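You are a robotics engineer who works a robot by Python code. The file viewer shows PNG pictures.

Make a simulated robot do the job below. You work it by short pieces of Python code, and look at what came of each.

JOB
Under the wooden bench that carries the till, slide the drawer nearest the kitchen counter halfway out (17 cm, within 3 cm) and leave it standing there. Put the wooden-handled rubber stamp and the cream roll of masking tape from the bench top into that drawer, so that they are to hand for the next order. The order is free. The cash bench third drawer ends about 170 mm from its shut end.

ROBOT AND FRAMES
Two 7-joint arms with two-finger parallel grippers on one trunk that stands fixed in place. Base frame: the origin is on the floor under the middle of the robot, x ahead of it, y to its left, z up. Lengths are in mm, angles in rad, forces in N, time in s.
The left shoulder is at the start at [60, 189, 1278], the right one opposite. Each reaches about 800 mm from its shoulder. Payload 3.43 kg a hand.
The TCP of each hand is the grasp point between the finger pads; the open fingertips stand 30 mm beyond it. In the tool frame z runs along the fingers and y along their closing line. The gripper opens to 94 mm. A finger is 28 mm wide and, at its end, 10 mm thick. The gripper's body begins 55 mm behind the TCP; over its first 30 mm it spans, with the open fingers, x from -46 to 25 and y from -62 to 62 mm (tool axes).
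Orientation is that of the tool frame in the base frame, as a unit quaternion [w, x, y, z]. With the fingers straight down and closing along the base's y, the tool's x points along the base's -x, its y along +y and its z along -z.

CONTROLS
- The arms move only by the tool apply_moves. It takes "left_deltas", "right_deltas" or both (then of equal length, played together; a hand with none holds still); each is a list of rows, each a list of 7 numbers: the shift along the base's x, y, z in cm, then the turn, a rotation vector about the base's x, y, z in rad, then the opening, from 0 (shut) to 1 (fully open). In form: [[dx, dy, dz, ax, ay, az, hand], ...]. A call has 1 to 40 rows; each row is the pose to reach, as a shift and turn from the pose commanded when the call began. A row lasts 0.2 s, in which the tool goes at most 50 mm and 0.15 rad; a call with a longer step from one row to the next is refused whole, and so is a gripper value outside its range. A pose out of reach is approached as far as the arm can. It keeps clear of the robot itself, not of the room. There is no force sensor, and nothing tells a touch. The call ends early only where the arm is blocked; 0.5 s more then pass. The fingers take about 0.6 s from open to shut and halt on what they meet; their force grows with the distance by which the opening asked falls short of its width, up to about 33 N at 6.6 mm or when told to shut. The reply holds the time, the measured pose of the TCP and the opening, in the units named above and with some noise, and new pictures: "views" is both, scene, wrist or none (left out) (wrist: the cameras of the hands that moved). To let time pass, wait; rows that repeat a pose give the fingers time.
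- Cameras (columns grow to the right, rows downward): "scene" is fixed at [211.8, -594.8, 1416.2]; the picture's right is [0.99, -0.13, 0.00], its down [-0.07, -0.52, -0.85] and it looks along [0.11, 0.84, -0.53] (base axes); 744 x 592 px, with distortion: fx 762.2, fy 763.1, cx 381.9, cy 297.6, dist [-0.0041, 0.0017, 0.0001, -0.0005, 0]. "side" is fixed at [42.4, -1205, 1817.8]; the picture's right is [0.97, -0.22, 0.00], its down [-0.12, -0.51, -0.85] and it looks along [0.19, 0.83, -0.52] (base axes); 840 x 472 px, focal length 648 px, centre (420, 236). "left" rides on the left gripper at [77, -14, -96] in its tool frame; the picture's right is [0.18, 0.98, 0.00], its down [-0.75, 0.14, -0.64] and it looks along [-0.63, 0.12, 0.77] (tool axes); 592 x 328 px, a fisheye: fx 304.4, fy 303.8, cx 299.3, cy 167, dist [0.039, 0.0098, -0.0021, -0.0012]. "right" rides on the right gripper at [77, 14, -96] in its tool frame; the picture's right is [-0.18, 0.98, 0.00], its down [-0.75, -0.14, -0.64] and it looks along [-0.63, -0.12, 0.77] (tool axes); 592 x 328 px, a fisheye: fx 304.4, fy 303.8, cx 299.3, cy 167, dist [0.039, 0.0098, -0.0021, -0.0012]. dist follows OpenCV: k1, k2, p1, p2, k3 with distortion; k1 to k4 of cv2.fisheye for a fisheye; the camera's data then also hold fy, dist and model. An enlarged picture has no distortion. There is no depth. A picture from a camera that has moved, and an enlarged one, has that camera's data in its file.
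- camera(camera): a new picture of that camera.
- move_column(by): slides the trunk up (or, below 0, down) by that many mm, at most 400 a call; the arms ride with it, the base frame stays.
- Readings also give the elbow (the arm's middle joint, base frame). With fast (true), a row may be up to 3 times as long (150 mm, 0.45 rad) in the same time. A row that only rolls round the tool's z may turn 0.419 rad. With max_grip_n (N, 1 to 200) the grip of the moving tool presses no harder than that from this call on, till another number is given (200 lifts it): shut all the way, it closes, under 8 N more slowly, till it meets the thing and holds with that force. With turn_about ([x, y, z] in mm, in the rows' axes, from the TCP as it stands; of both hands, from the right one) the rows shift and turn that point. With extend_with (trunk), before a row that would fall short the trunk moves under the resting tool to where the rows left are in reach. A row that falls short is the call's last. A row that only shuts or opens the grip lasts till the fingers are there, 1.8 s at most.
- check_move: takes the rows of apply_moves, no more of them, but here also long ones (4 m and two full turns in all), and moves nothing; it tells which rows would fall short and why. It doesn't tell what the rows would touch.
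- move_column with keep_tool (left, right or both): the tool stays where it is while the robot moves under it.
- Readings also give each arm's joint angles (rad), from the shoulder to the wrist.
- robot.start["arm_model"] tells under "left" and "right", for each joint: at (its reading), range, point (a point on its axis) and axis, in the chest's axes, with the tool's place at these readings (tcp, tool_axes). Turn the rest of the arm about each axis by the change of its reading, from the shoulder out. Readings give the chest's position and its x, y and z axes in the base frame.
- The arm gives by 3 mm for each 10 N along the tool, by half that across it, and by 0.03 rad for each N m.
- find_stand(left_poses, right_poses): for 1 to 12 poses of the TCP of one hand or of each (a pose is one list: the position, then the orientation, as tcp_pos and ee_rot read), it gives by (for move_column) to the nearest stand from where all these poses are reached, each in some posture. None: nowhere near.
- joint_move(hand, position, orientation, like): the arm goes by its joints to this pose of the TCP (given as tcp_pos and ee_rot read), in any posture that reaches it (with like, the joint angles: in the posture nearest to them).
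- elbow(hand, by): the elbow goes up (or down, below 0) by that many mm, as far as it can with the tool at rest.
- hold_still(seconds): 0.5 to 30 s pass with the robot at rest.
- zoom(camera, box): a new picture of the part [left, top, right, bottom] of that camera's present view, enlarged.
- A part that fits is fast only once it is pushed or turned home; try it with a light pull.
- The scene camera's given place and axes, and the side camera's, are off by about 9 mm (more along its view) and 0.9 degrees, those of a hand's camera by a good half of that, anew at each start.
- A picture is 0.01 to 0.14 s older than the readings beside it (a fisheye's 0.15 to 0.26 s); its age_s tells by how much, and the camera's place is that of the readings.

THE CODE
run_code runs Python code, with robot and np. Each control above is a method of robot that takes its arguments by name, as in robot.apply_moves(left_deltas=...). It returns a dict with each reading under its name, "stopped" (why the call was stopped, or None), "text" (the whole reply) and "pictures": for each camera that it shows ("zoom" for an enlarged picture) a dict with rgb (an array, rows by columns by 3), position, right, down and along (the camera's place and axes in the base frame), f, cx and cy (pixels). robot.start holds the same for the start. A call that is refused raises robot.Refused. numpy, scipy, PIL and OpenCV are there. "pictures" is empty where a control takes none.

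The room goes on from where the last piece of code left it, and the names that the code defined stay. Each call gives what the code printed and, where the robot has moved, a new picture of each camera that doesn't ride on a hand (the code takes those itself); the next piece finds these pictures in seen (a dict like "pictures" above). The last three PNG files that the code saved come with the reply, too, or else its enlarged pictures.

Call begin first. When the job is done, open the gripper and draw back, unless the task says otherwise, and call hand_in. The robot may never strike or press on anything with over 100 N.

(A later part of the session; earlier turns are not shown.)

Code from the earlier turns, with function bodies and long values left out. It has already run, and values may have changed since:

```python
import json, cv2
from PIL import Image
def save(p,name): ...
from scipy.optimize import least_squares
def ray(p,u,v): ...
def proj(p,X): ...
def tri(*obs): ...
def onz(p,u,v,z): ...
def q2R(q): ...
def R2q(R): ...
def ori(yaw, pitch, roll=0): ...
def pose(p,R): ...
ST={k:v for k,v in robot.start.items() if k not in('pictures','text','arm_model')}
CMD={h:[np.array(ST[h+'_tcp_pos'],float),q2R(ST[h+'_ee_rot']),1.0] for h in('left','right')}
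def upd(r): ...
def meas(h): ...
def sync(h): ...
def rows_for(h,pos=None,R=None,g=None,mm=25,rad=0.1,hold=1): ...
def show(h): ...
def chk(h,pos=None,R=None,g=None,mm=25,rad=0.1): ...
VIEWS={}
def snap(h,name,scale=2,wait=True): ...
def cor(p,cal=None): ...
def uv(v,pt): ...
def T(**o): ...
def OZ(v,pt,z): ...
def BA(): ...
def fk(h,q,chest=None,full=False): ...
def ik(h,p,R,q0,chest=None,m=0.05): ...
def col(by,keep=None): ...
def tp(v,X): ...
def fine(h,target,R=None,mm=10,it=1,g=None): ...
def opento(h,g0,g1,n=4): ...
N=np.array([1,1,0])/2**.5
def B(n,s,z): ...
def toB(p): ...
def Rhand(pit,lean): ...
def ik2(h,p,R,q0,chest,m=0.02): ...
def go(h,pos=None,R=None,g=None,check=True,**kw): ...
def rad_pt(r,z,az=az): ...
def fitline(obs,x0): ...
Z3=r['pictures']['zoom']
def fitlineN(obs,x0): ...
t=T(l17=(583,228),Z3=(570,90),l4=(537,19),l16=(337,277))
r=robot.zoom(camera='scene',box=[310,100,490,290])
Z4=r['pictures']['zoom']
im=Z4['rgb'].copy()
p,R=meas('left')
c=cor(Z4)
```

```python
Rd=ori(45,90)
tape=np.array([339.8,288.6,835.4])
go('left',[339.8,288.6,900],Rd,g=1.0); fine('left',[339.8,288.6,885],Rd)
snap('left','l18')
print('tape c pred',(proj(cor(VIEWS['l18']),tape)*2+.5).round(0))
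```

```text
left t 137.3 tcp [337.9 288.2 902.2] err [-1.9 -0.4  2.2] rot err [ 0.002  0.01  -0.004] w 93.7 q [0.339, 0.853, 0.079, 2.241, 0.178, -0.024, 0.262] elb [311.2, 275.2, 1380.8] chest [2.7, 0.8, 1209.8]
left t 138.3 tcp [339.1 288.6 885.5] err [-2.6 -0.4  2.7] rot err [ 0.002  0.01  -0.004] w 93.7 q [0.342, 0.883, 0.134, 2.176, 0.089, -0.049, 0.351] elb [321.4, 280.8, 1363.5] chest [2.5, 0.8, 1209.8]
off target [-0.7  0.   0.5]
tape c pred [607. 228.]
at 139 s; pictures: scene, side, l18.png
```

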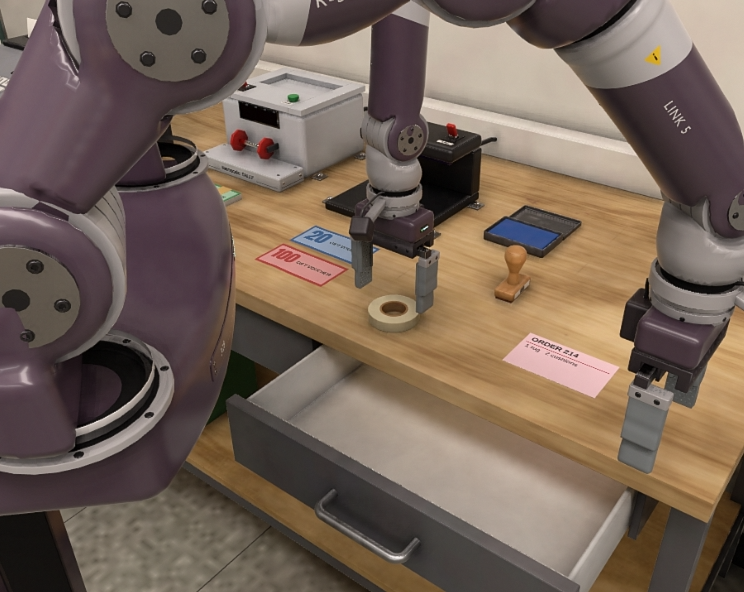

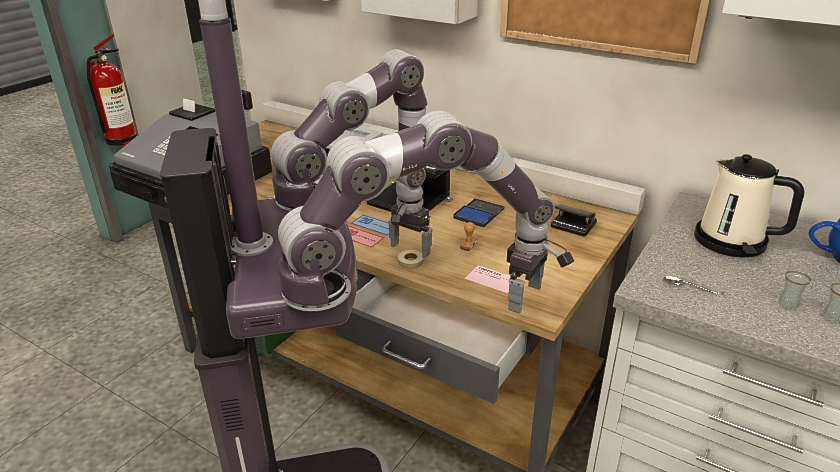

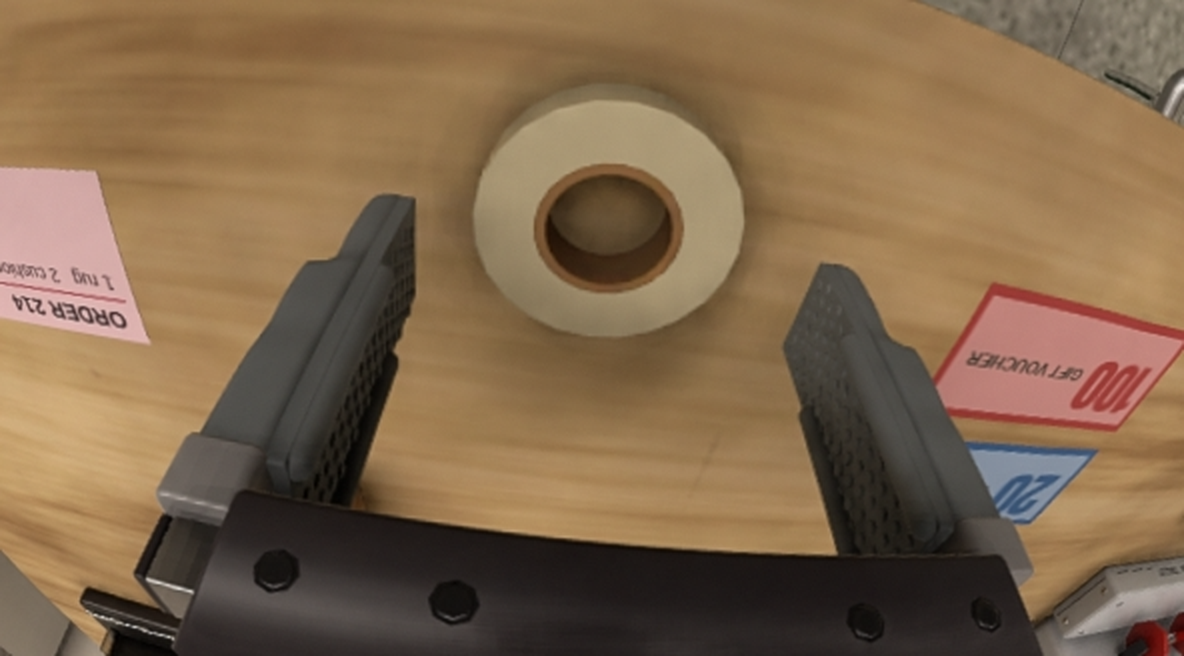

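```python
fine('left',[339.8,288.6,854],Rd,mm=6)
snap('left','l19')
r=robot.zoom(camera='scene',box=[330,240,460,350]); Image.fromarray(r['pictures']['zoom']['rgb']).save('z.png')
```

```text
left t 140.4 tcp [339.8 290.4 852.8] err [-2.5  1.4  1.5] rot err [ 0.002  0.01  -0.004] w 93.7 q [0.346, 0.974, 0.168, 2.101, 0.035, -0.098, 0.4] elb [334.2, 286.9, 1332.6] chest [2.8, 0.9, 1209.8]
off target [ 0.   1.8 -1.2]
at 141 s; pictures: scene, side, l19.png, z.png
```

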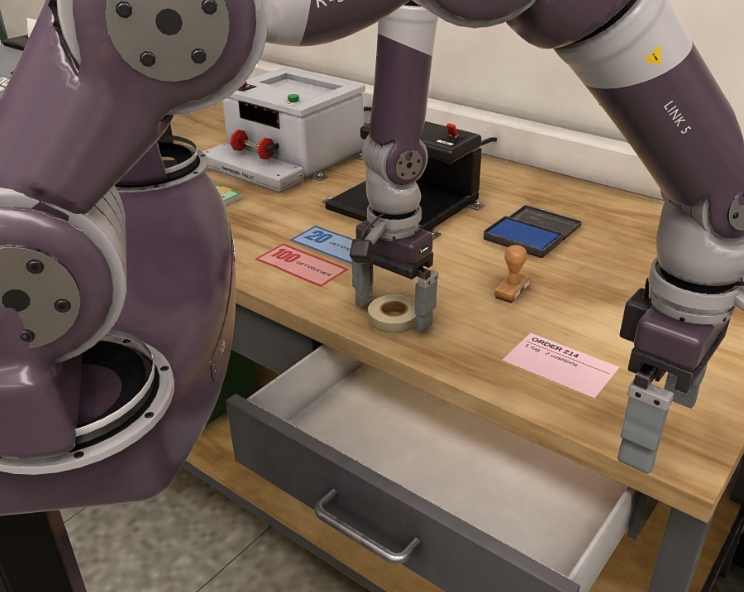

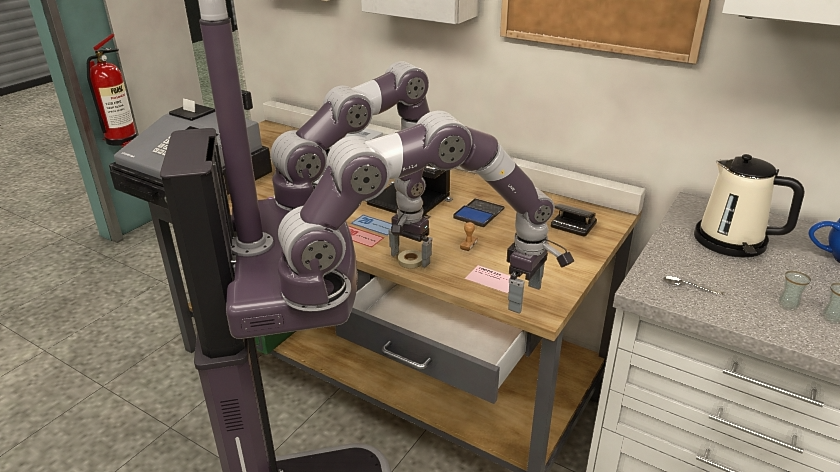

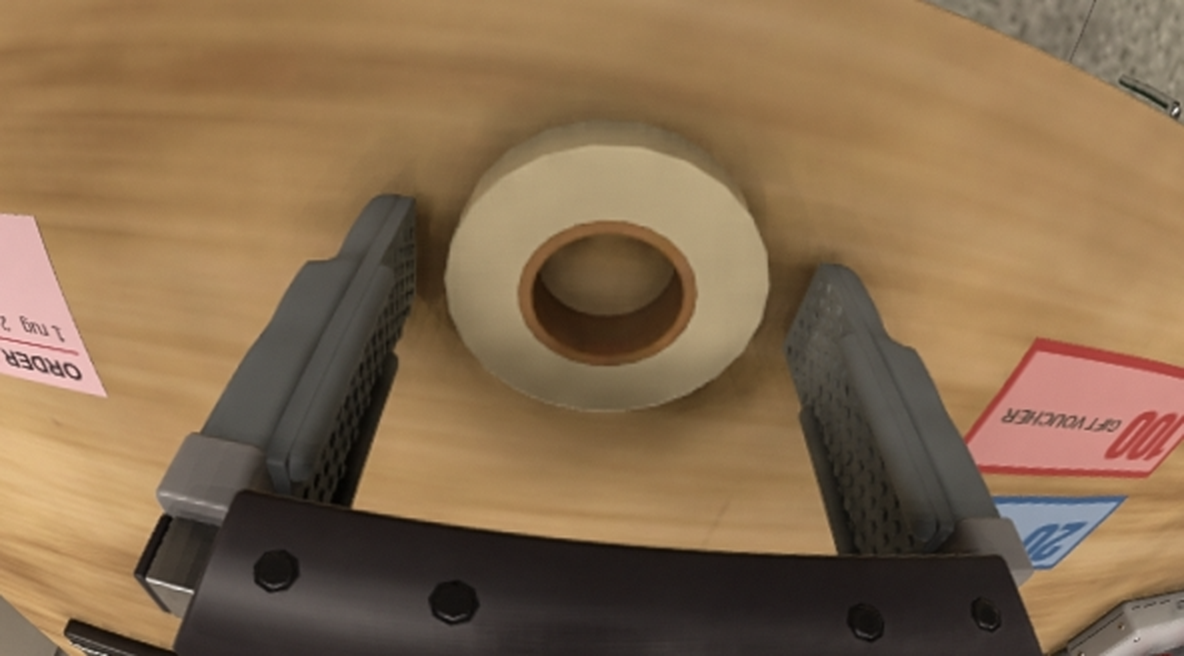

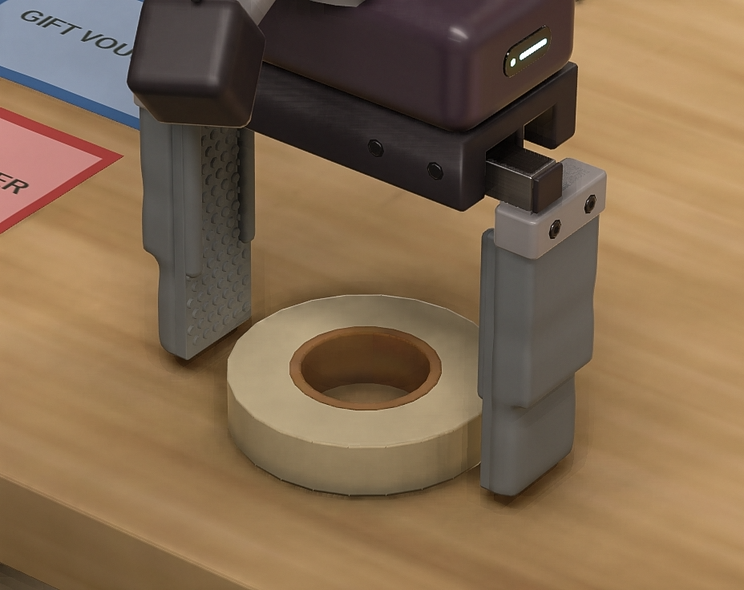

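```python
go('left',g=0.0,hold=2,max_grip_n=18)
zt_grasp=meas('left')[0][2]
go('left',CMD['left'][0]+[0,0,50],Rd,mm=10)
snap('left','l20')
chk('left',B(297,-120,903),Rd)
```

```text
left t 142.7 tcp [341.  288.9 853.3] err [-1.3 -0.1  2. ] rot err [0.004 0.006 0.003] w 71.3 q [0.34, 0.972, 0.175, 2.1, 0.058, -0.103, 0.389] elb [337.5, 286.2, 1332.4] chest [2.8, 0.8, 1209.8]
left t 144.3 tcp [339.4 290.6 902.8] err [-2.9  1.6  1.5] rot err [0.001 0.007 0.005] w 71.3 q [0.346, 0.848, 0.093, 2.225, 0.18, -0.023, 0.262] elb [311.2, 280.8, 1379.1] chest [2.6, 0.9, 1209.8]
every row is in reach
at 145 s; pictures: scene, side, l20.png
```

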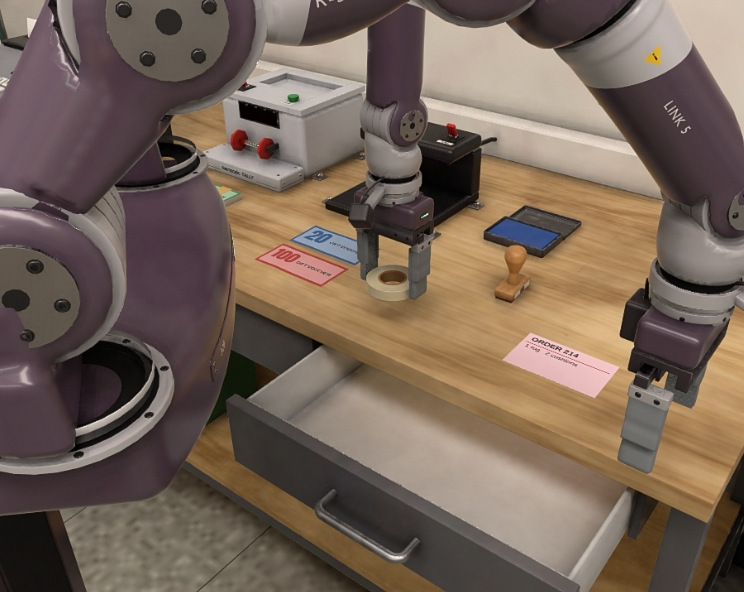

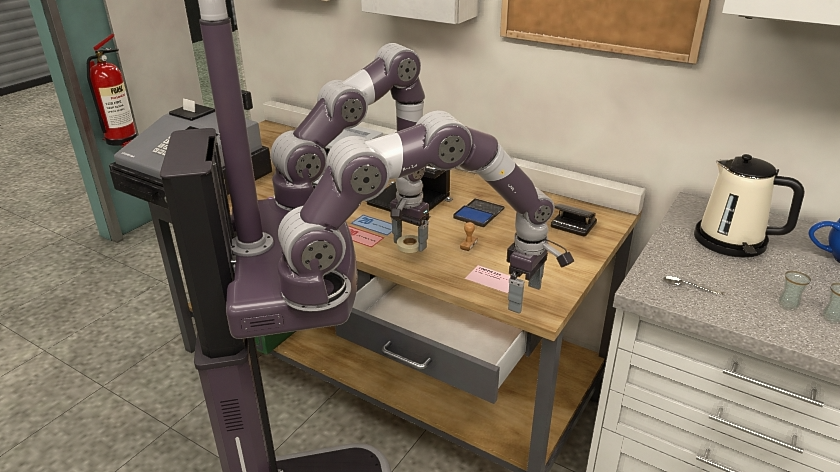

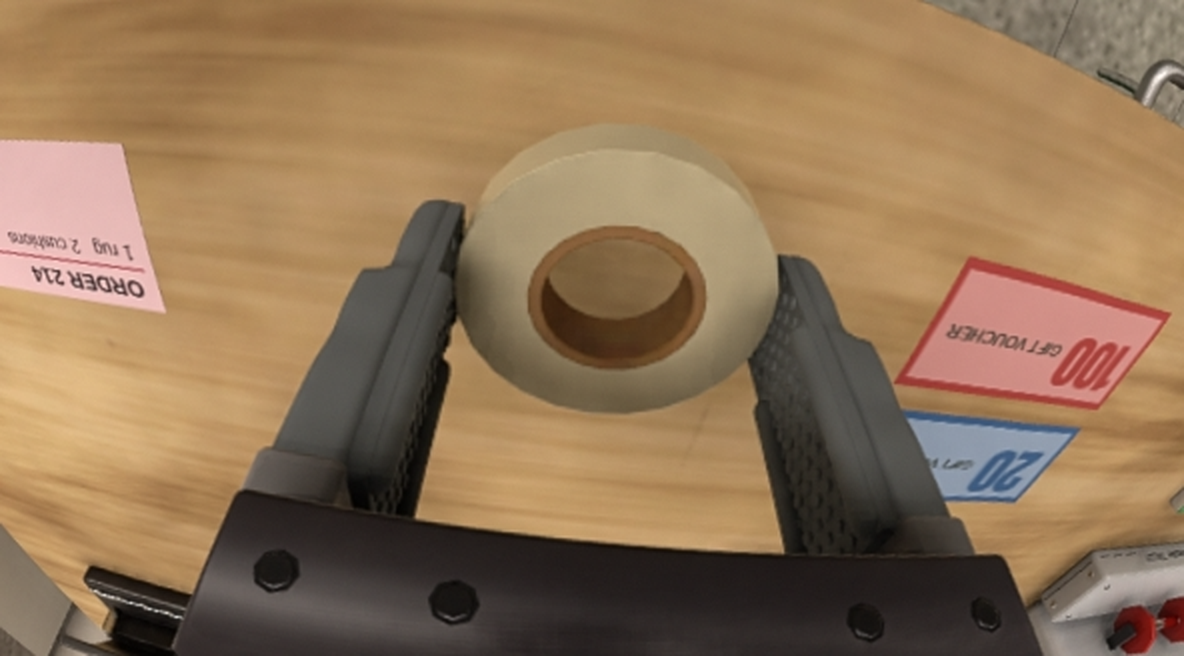

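```python
go('left',B(300,-120,895),Rd,mm=18)
print(toB(meas('left')[0]))
go('left',B(300,-120,810),Rd,mm=15)
print(toB(meas('left')[0]))
go('left',B(300,-120,760),Rd,mm=10)
print(toB(meas('left')[0]))
snap('left','l21'); snap('right','r12',wait=False)
r=robot.zoom(camera='scene',box=[260,290,500,480]); Image.fromarray(r['pictures']['zoom']['rgb']).save('z.png')
```

```text
left t 148.0 tcp [296.  128.8 897.4] err [-1.   1.5  2.4] rot err [0.006 0.007 0.   ] w 71.3 q [-0.255, 0.756, 0.286, 2.304, 0.016, -0.197, 1.028] elb [316.9, 122.5, 1373.3] chest [2.0, -0.3, 1209.3]
[ 300.4 -118.2  897.4]
left t 150.0 tcp [296.6 127.  809.7] err [-0.4 -0.3 -0.3] rot err [0.006 0.007 0.   ] w 71.3 q [-0.258, 1.031, 0.363, 2.077, 0.01, -0.325, 1.037] elb [352.2, 113.4, 1283.1] chest [2.0, -0.5, 1209.3]
[ 299.5 -119.9  809.7]
left t 151.4 tcp [296.2 128.3 761. ] err [-0.8  1.   1. ] rot err [0.006 0.007 0.   ] w 71.3 q [-0.253, 1.189, 0.382, 1.93, 0.009, -0.354, 1.033] elb [355.8, 111.6, 1232.3] chest [2.2, -0.3, 1209.3]
[ 300.2 -118.7  761. ]
at 152 s; pictures: scene, side, l21.png, r12.png, z.png
```

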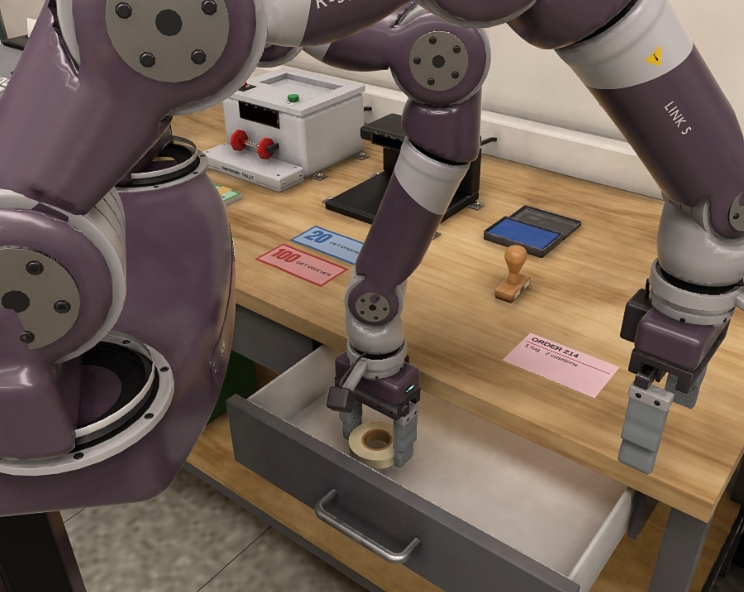

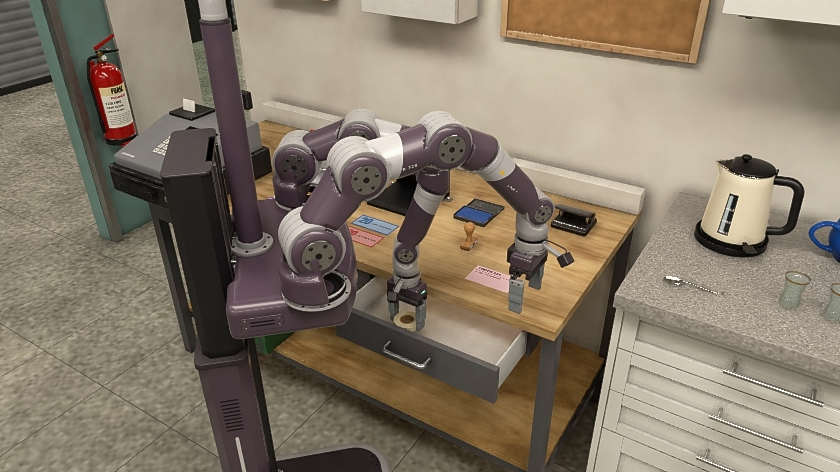

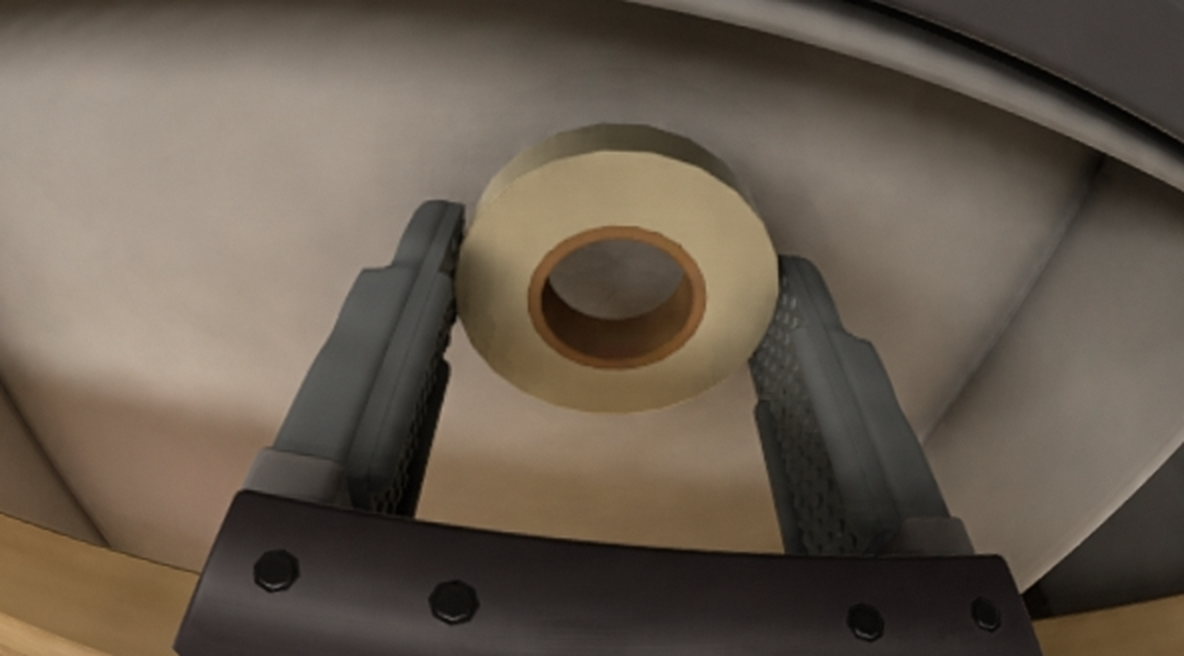

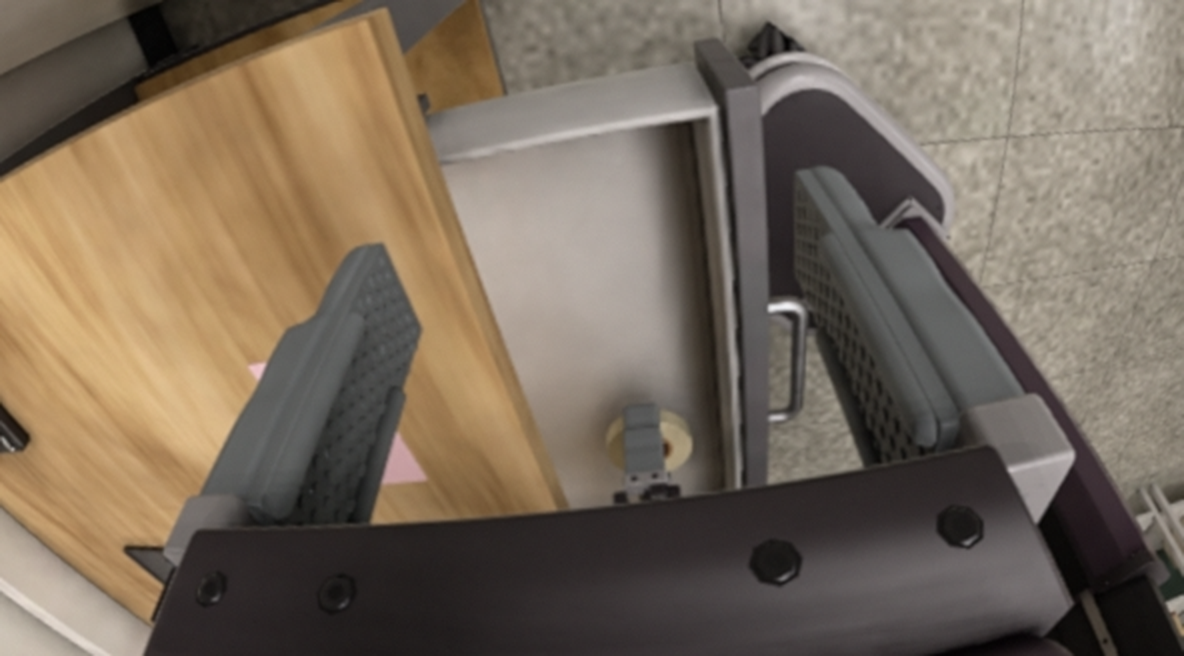

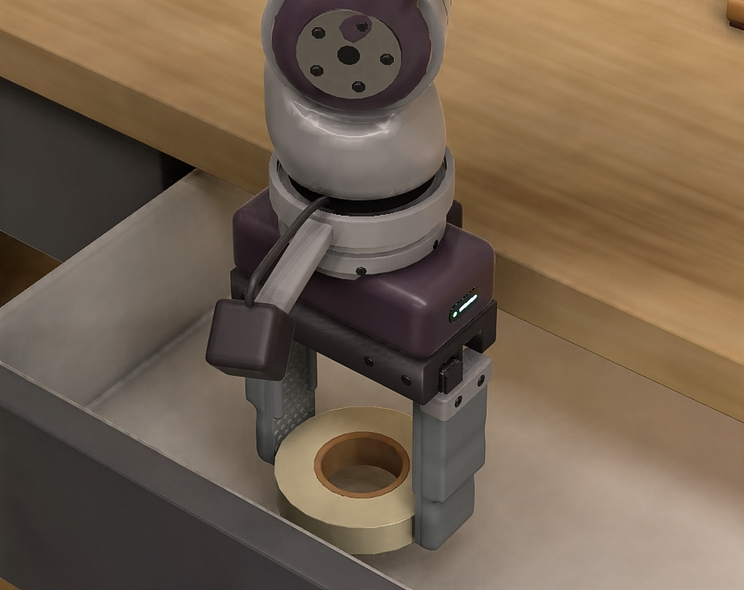

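```python
print('floor',fitlineN([('l16',(540,226)),('l16',(750,179)),('Z3',(250,434)),('Z3',(465,268)),('l21',(1090,182)),('l21',(935,428))],[40,690]))
def ring(p):
    im=p['rgb'].astype(float)[100:195,255:365]
    m=(im[...,0]>im[...,1]*1.35)&(im[...,0]>im[...,2]*1.9)
    ys,xs=np.nonzero(m); return round(xs.mean()+255,2),round(ys.mean()+100,2),len(xs)
print(ring(VIEWS['l21']))
for z in (738,734,731.5,729.5):
    c=CMD['left'][0].copy(); c[2]=z-1
    go('left',c,Rd,mm=6,quiet=True); p=snap('left','l22'); print(z,meas('left')[0],ring(p))
```

```text
floor (array([ 34.3, 700.7]), array([-0.1,  0.3,  0.4, -0.8, -0.4,  0.7]))
(np.float64(307.75), np.float64(156.2), 2876)
738 [295.3 127.7 739. ] (np.float64(307.07), np.float64(155.91), 3024)
734 [294.6 128.8 734.5] (np.float64(307.26), np.float64(156.2), 2979)
731.5 [294.3 128.  732.2] (np.float64(307.25), np.float64(156.31), 2975)
729.5 [296.3 127.7 730.5] (np.float64(307.36), np.float64(156.51), 2963)
at 157 s; pictures: scene, side, l22.png
```

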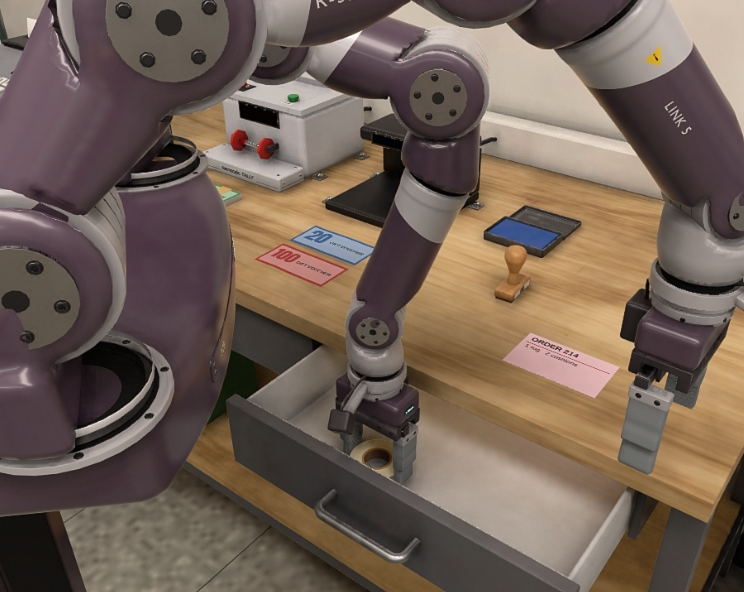

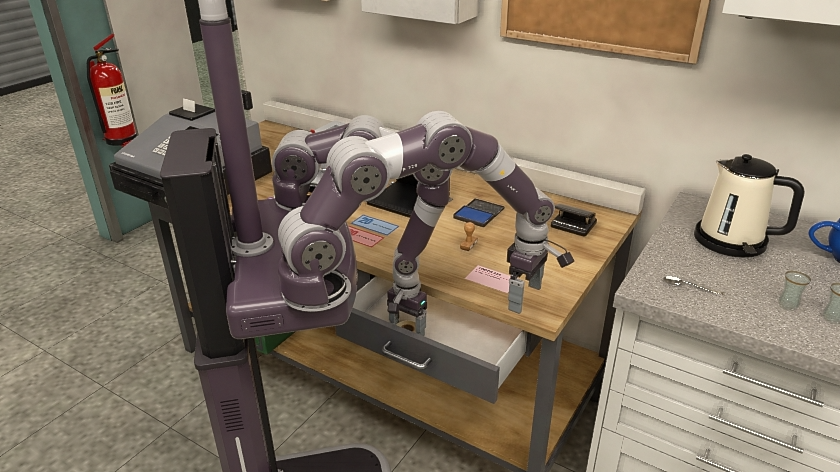

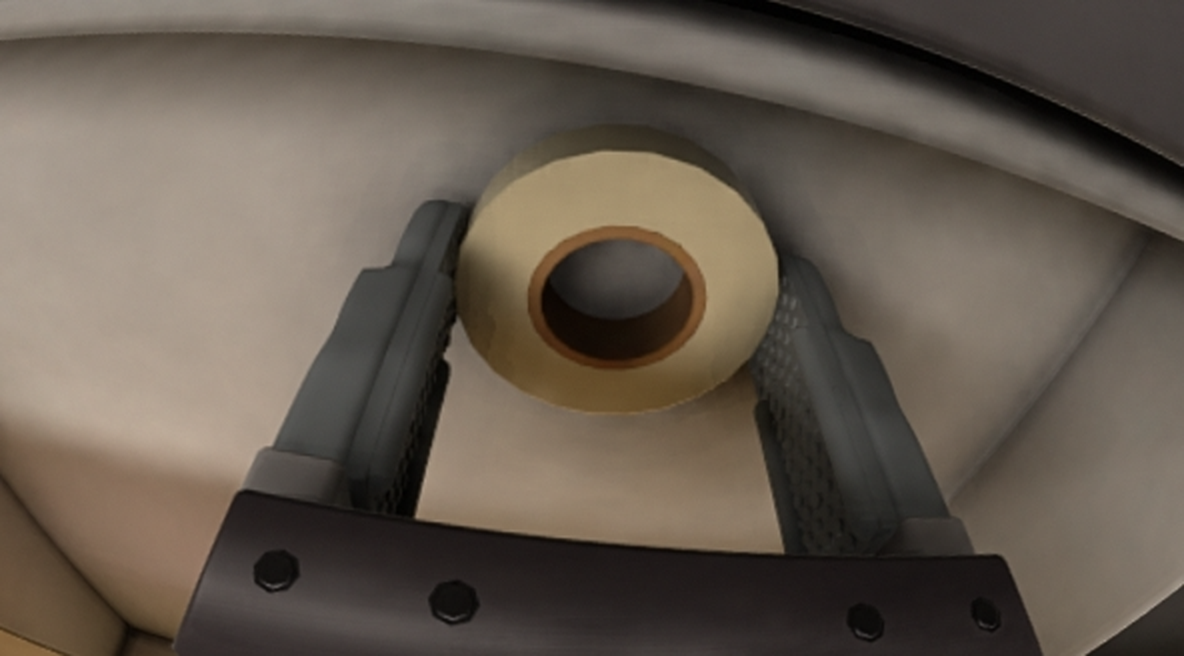

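```python
def zavg(h,n=4):
    zs_=[]
    for i in range(n):
        upd(robot.hold_still(seconds=0.5)); zs_.append(meas(h)[0])
    return np.mean(zs_,0).round(1)
print(CMD['left'][0][2],zavg('left',2))
for k in range(2):
    c=CMD['left'][0]+[0,0,-2]
    go('left',c,Rd,mm=6,quiet=True); p=snap('left','l22'); m=meas('left')[0]; print(c[2],m,ring(p),ST['left_ee_rot'])
    if m[2]-c[2]>3.2: break
```

```text
728.5 [296.3 127.7 730.5]
726.5 [295.1 127.4 729.3] (np.float64(307.5), np.float64(156.52), 2983) [-0.001, -0.383, 0.924, 0.004]
724.5 [295.1 127.4 729.3] (np.float64(307.49), np.float64(156.53), 2984) [-0.001, -0.384, 0.924, 0.002]
at 160 s; pictures: scene, side, l22.png
```

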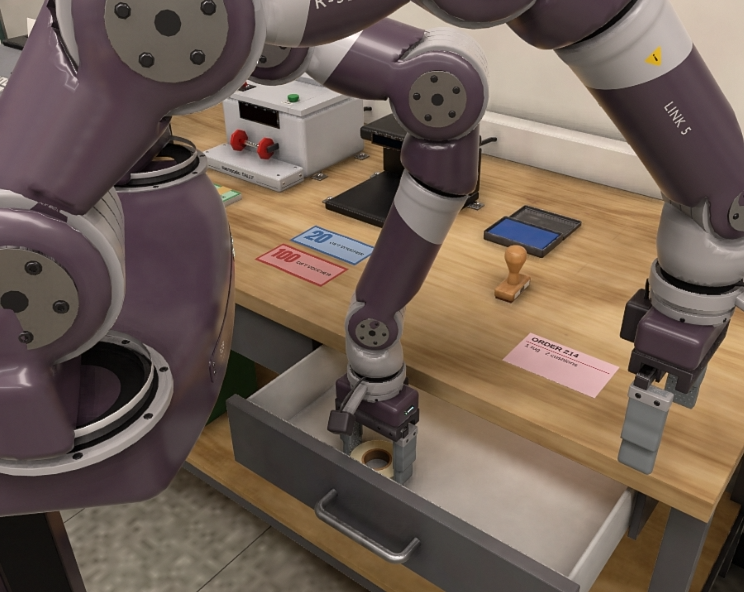

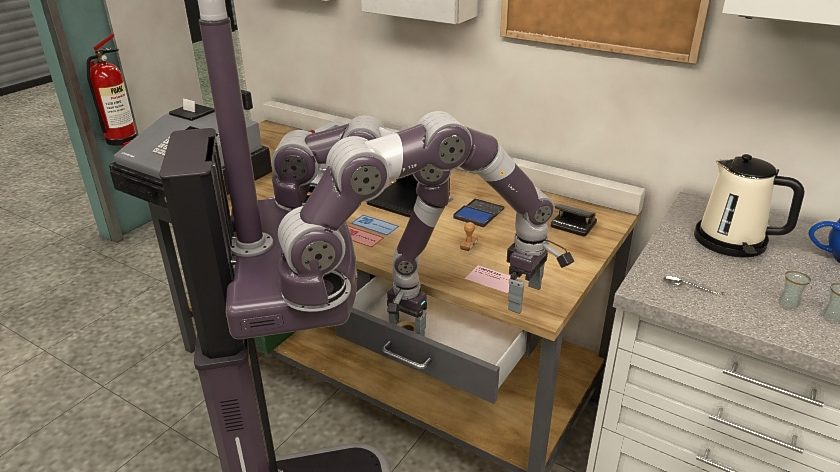

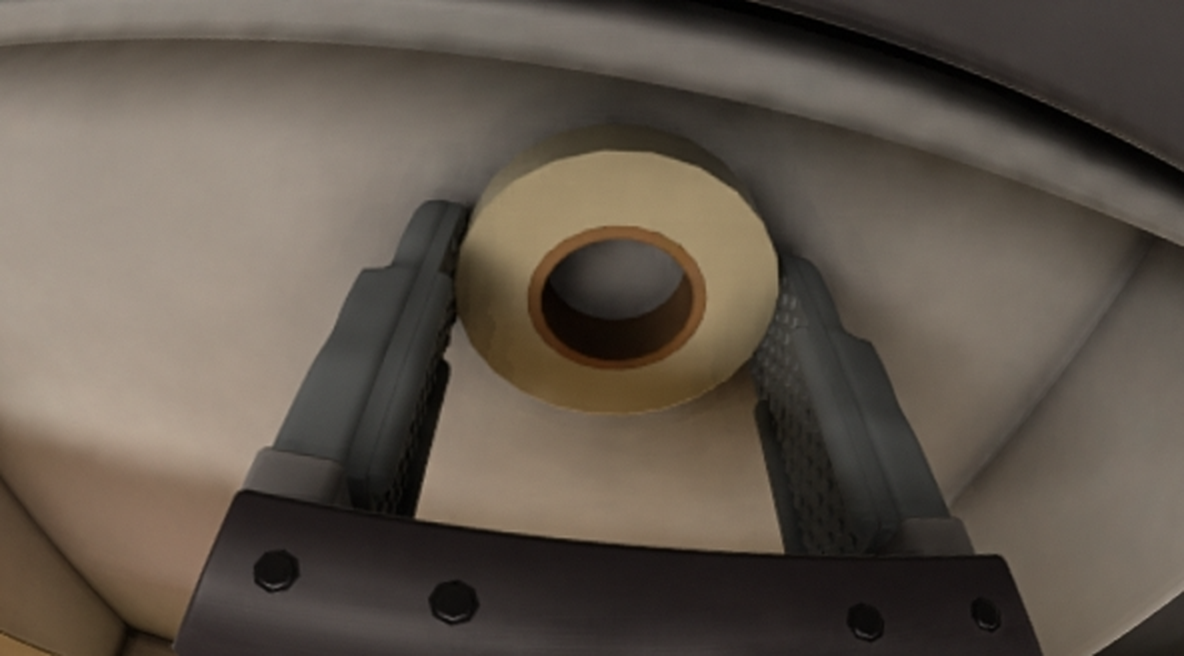

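```python
go('left',CMD['left'][0]+[0,0,3],Rd,quiet=True)
opento('left',0.8,1.0,3)
snap('left','l23')
go('left',B(300,-120,800),Rd,mm=12)
go('left',B(300,-120,960),Rd,mm=25)
snap('right','r13',wait=False)
```

```text
left t 162.4 tcp [296.4 126.  729.7] err [-0.6 -1.3  2.2] rot err [0.006 0.002 0.002] w 94.1 q [-0.26, 1.293, 0.387, 1.826, 0.01, -0.365, 1.038] elb [356.9, 109.5, 1199.5] chest [2.1, -0.4, 1209.3]
left t 165.1 tcp [295.6 127.1 804.9] err [-1.4 -0.2  4.9] rot err [0.006 0.002 0.002] w 94.1 q [-0.26, 1.038, 0.396, 2.042, 0.012, -0.335, 1.037] elb [350.2, 112.5, 1276.5] chest [2.1, -0.3, 1209.3]
left t 167.2 tcp [294.9 127.5 964.3] err [-2.1  0.2  4.3] rot err [0.003 0.003 0.003] w 94.1 q [-0.258, 0.511, 0.232, 2.414, 0.089, -0.014, 0.956] elb [261.7, 135.4, 1440.0] chest [1.8, -0.3, 1209.3]
at 167 s; pictures: scene, side, l23.png, r13.png
```

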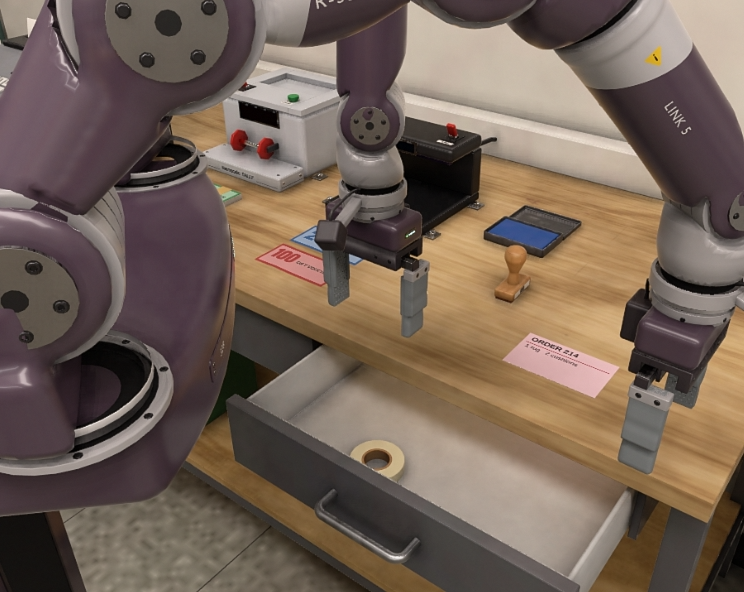

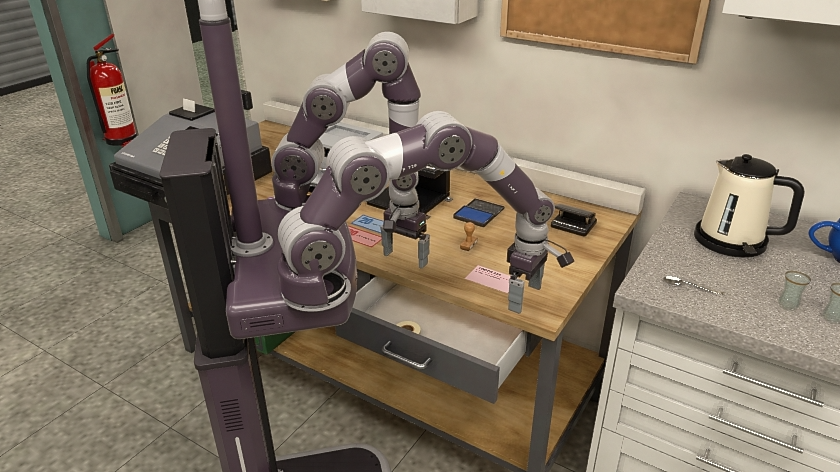

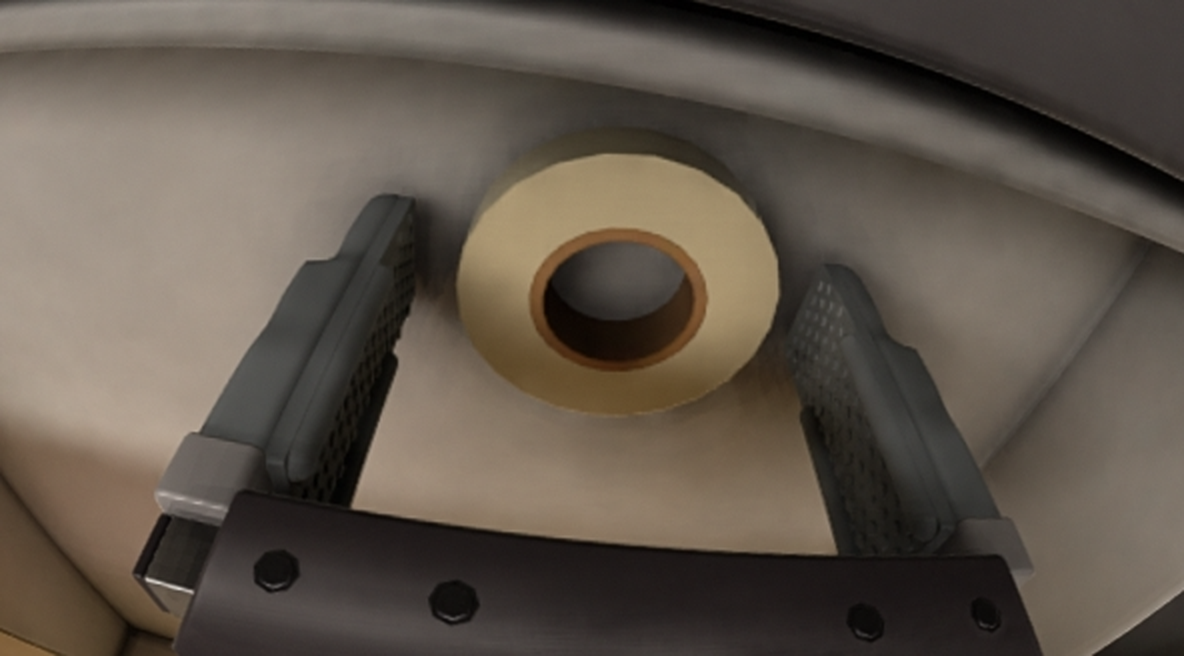

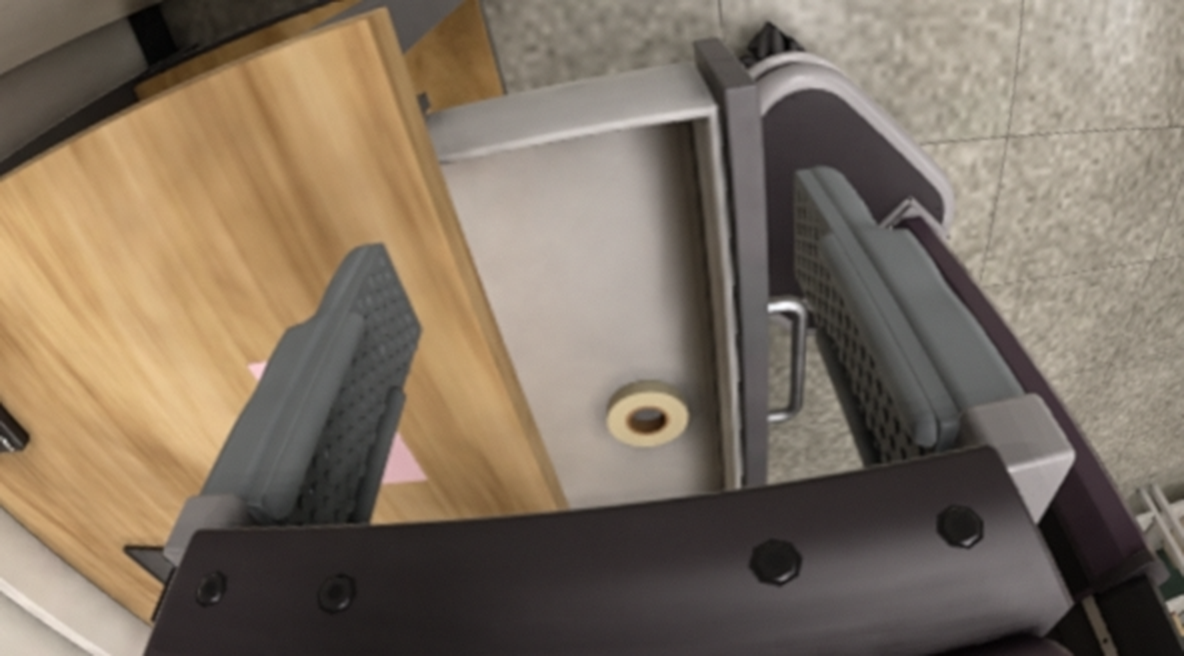

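```python
k2=np.array([521.8,330.5,881.2])
go('left',[521.8,330.5,985],Rd,g=0.7)
fine('left',[521.8,330.5,945],Rd,mm=12)
snap('left','l24'); print('pred',(proj(cor(VIEWS['l24']),k2)*2+.5).round(0))
```

```text
left t 171.1 tcp [520.3 329.9 986.4] err [-1.5 -0.6  1.4] rot err [0.001 0.009 0.   ] w 66.0 q [0.297, 0.96, -0.068, 1.527, -0.007, 0.728, 0.494] elb [320.6, 268.9, 1375.3] chest [2.9, 0.6, 1209.2]
left t 172.5 tcp [523.5 331.2 946.3] err [0.2 0.1 2.7] rot err [0.001 0.009 0.   ] w 66.0 q [0.297, 1.045, -0.042, 1.477, -0.007, 0.668, 0.494] elb [336.8, 273.5, 1349.6] chest [3.1, 0.8, 1209.2]
off target [1.7 0.7 1.3]
pred [613. 201.]
at 173 s; pictures: scene, side, l24.png
```

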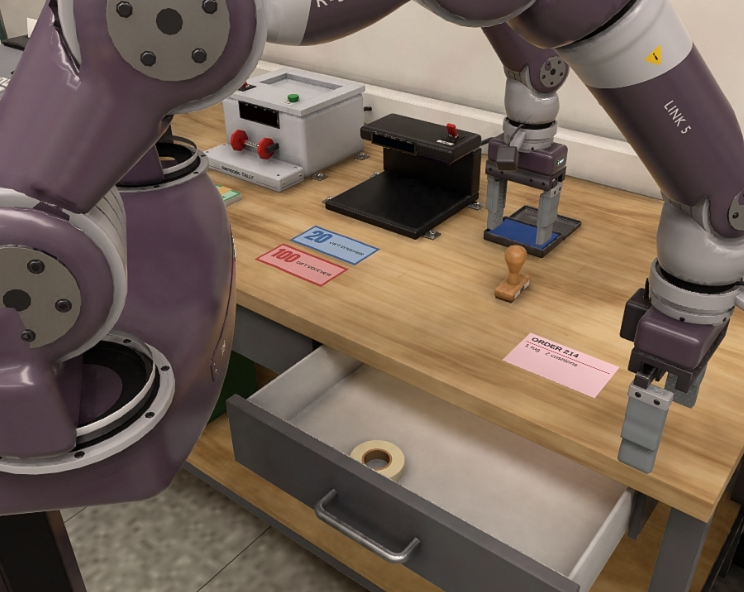

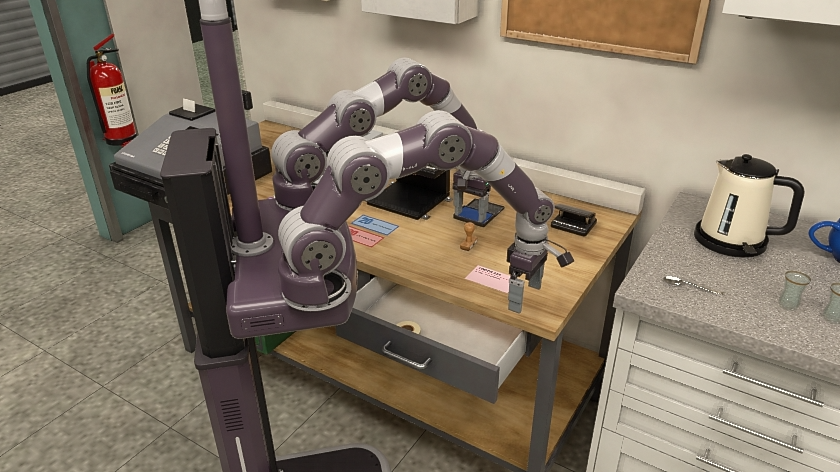

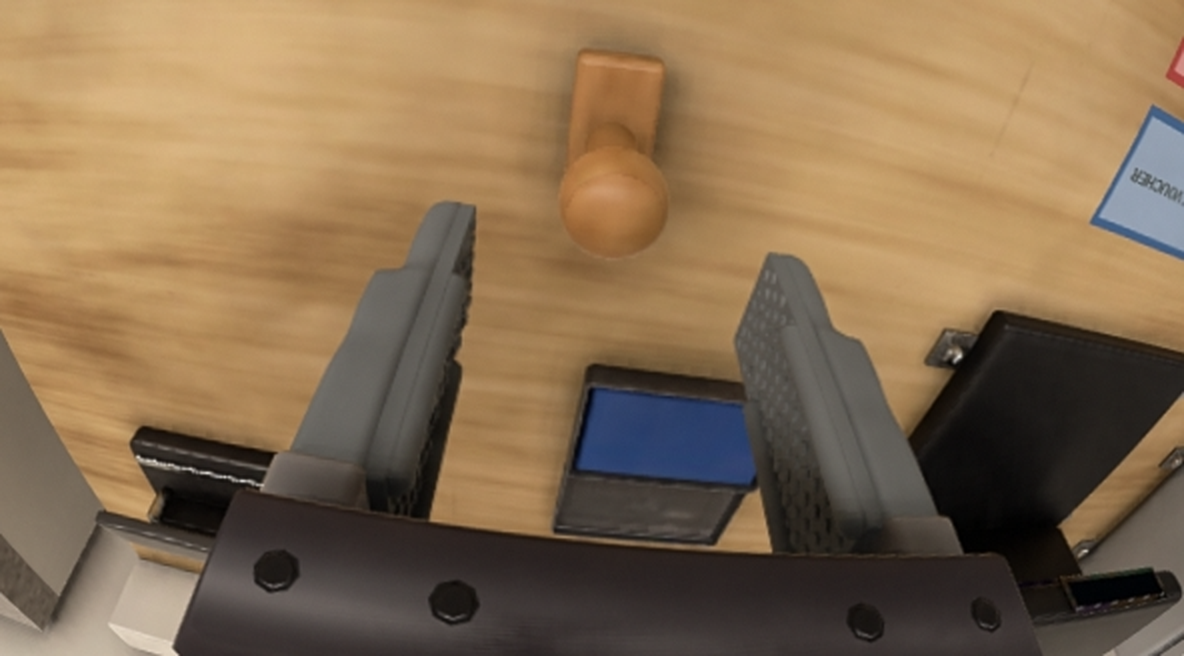

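```python
fine('left',[521.8,330.5,884],Rd,mm=10)
snap('left','l25')
go('left',g=0.45,hold=0,quiet=True)
go('left',g=0.0,hold=2,max_grip_n=20)
zs_grasp=meas('left')[0][2]
go('left',CMD['left'][0]+[0,0,50],Rd,mm=10)
snap('left','l26')
r=robot.zoom(camera='scene',box=[440,170,600,310]); Image.fromarray(r['pictures']['zoom']['rgb']).save('z.png')
```

```text
left t 174.8 tcp [521.7 331.3 883.5] err [-0.1  0.6  2.2] rot err [0.001 0.009 0.   ] w 66.0 q [0.297, 1.175, 0.0, 1.4, -0.007, 0.574, 0.496] elb [353.6, 279.8, 1299.4] chest [3.1, 0.8, 1209.2]
off target [-0.1  0.8 -0.5]
left t 178.0 tcp [520.8 331.4 882.4] err [-1.   0.7  1.1] rot err [0.001 0.009 0.   ] w 30.0 q [0.298, 1.173, 0.002, 1.401, -0.007, 0.571, 0.492] elb [354.8, 278.3, 1300.9] chest [3.0, 0.8, 1209.2]
left t 179.5 tcp [520.7 330.1 931.4] err [-1.1 -0.6  0.1] rot err [0.001 0.009 0.   ] w 30.0 q [0.297, 1.054, -0.009, 1.468, -0.005, 0.634, 0.494] elb [339.3, 275.5, 1338.7] chest [2.8, 0.7, 1209.2]
at 180 s; pictures: scene, side, l25.png, l26.png, z.png
```

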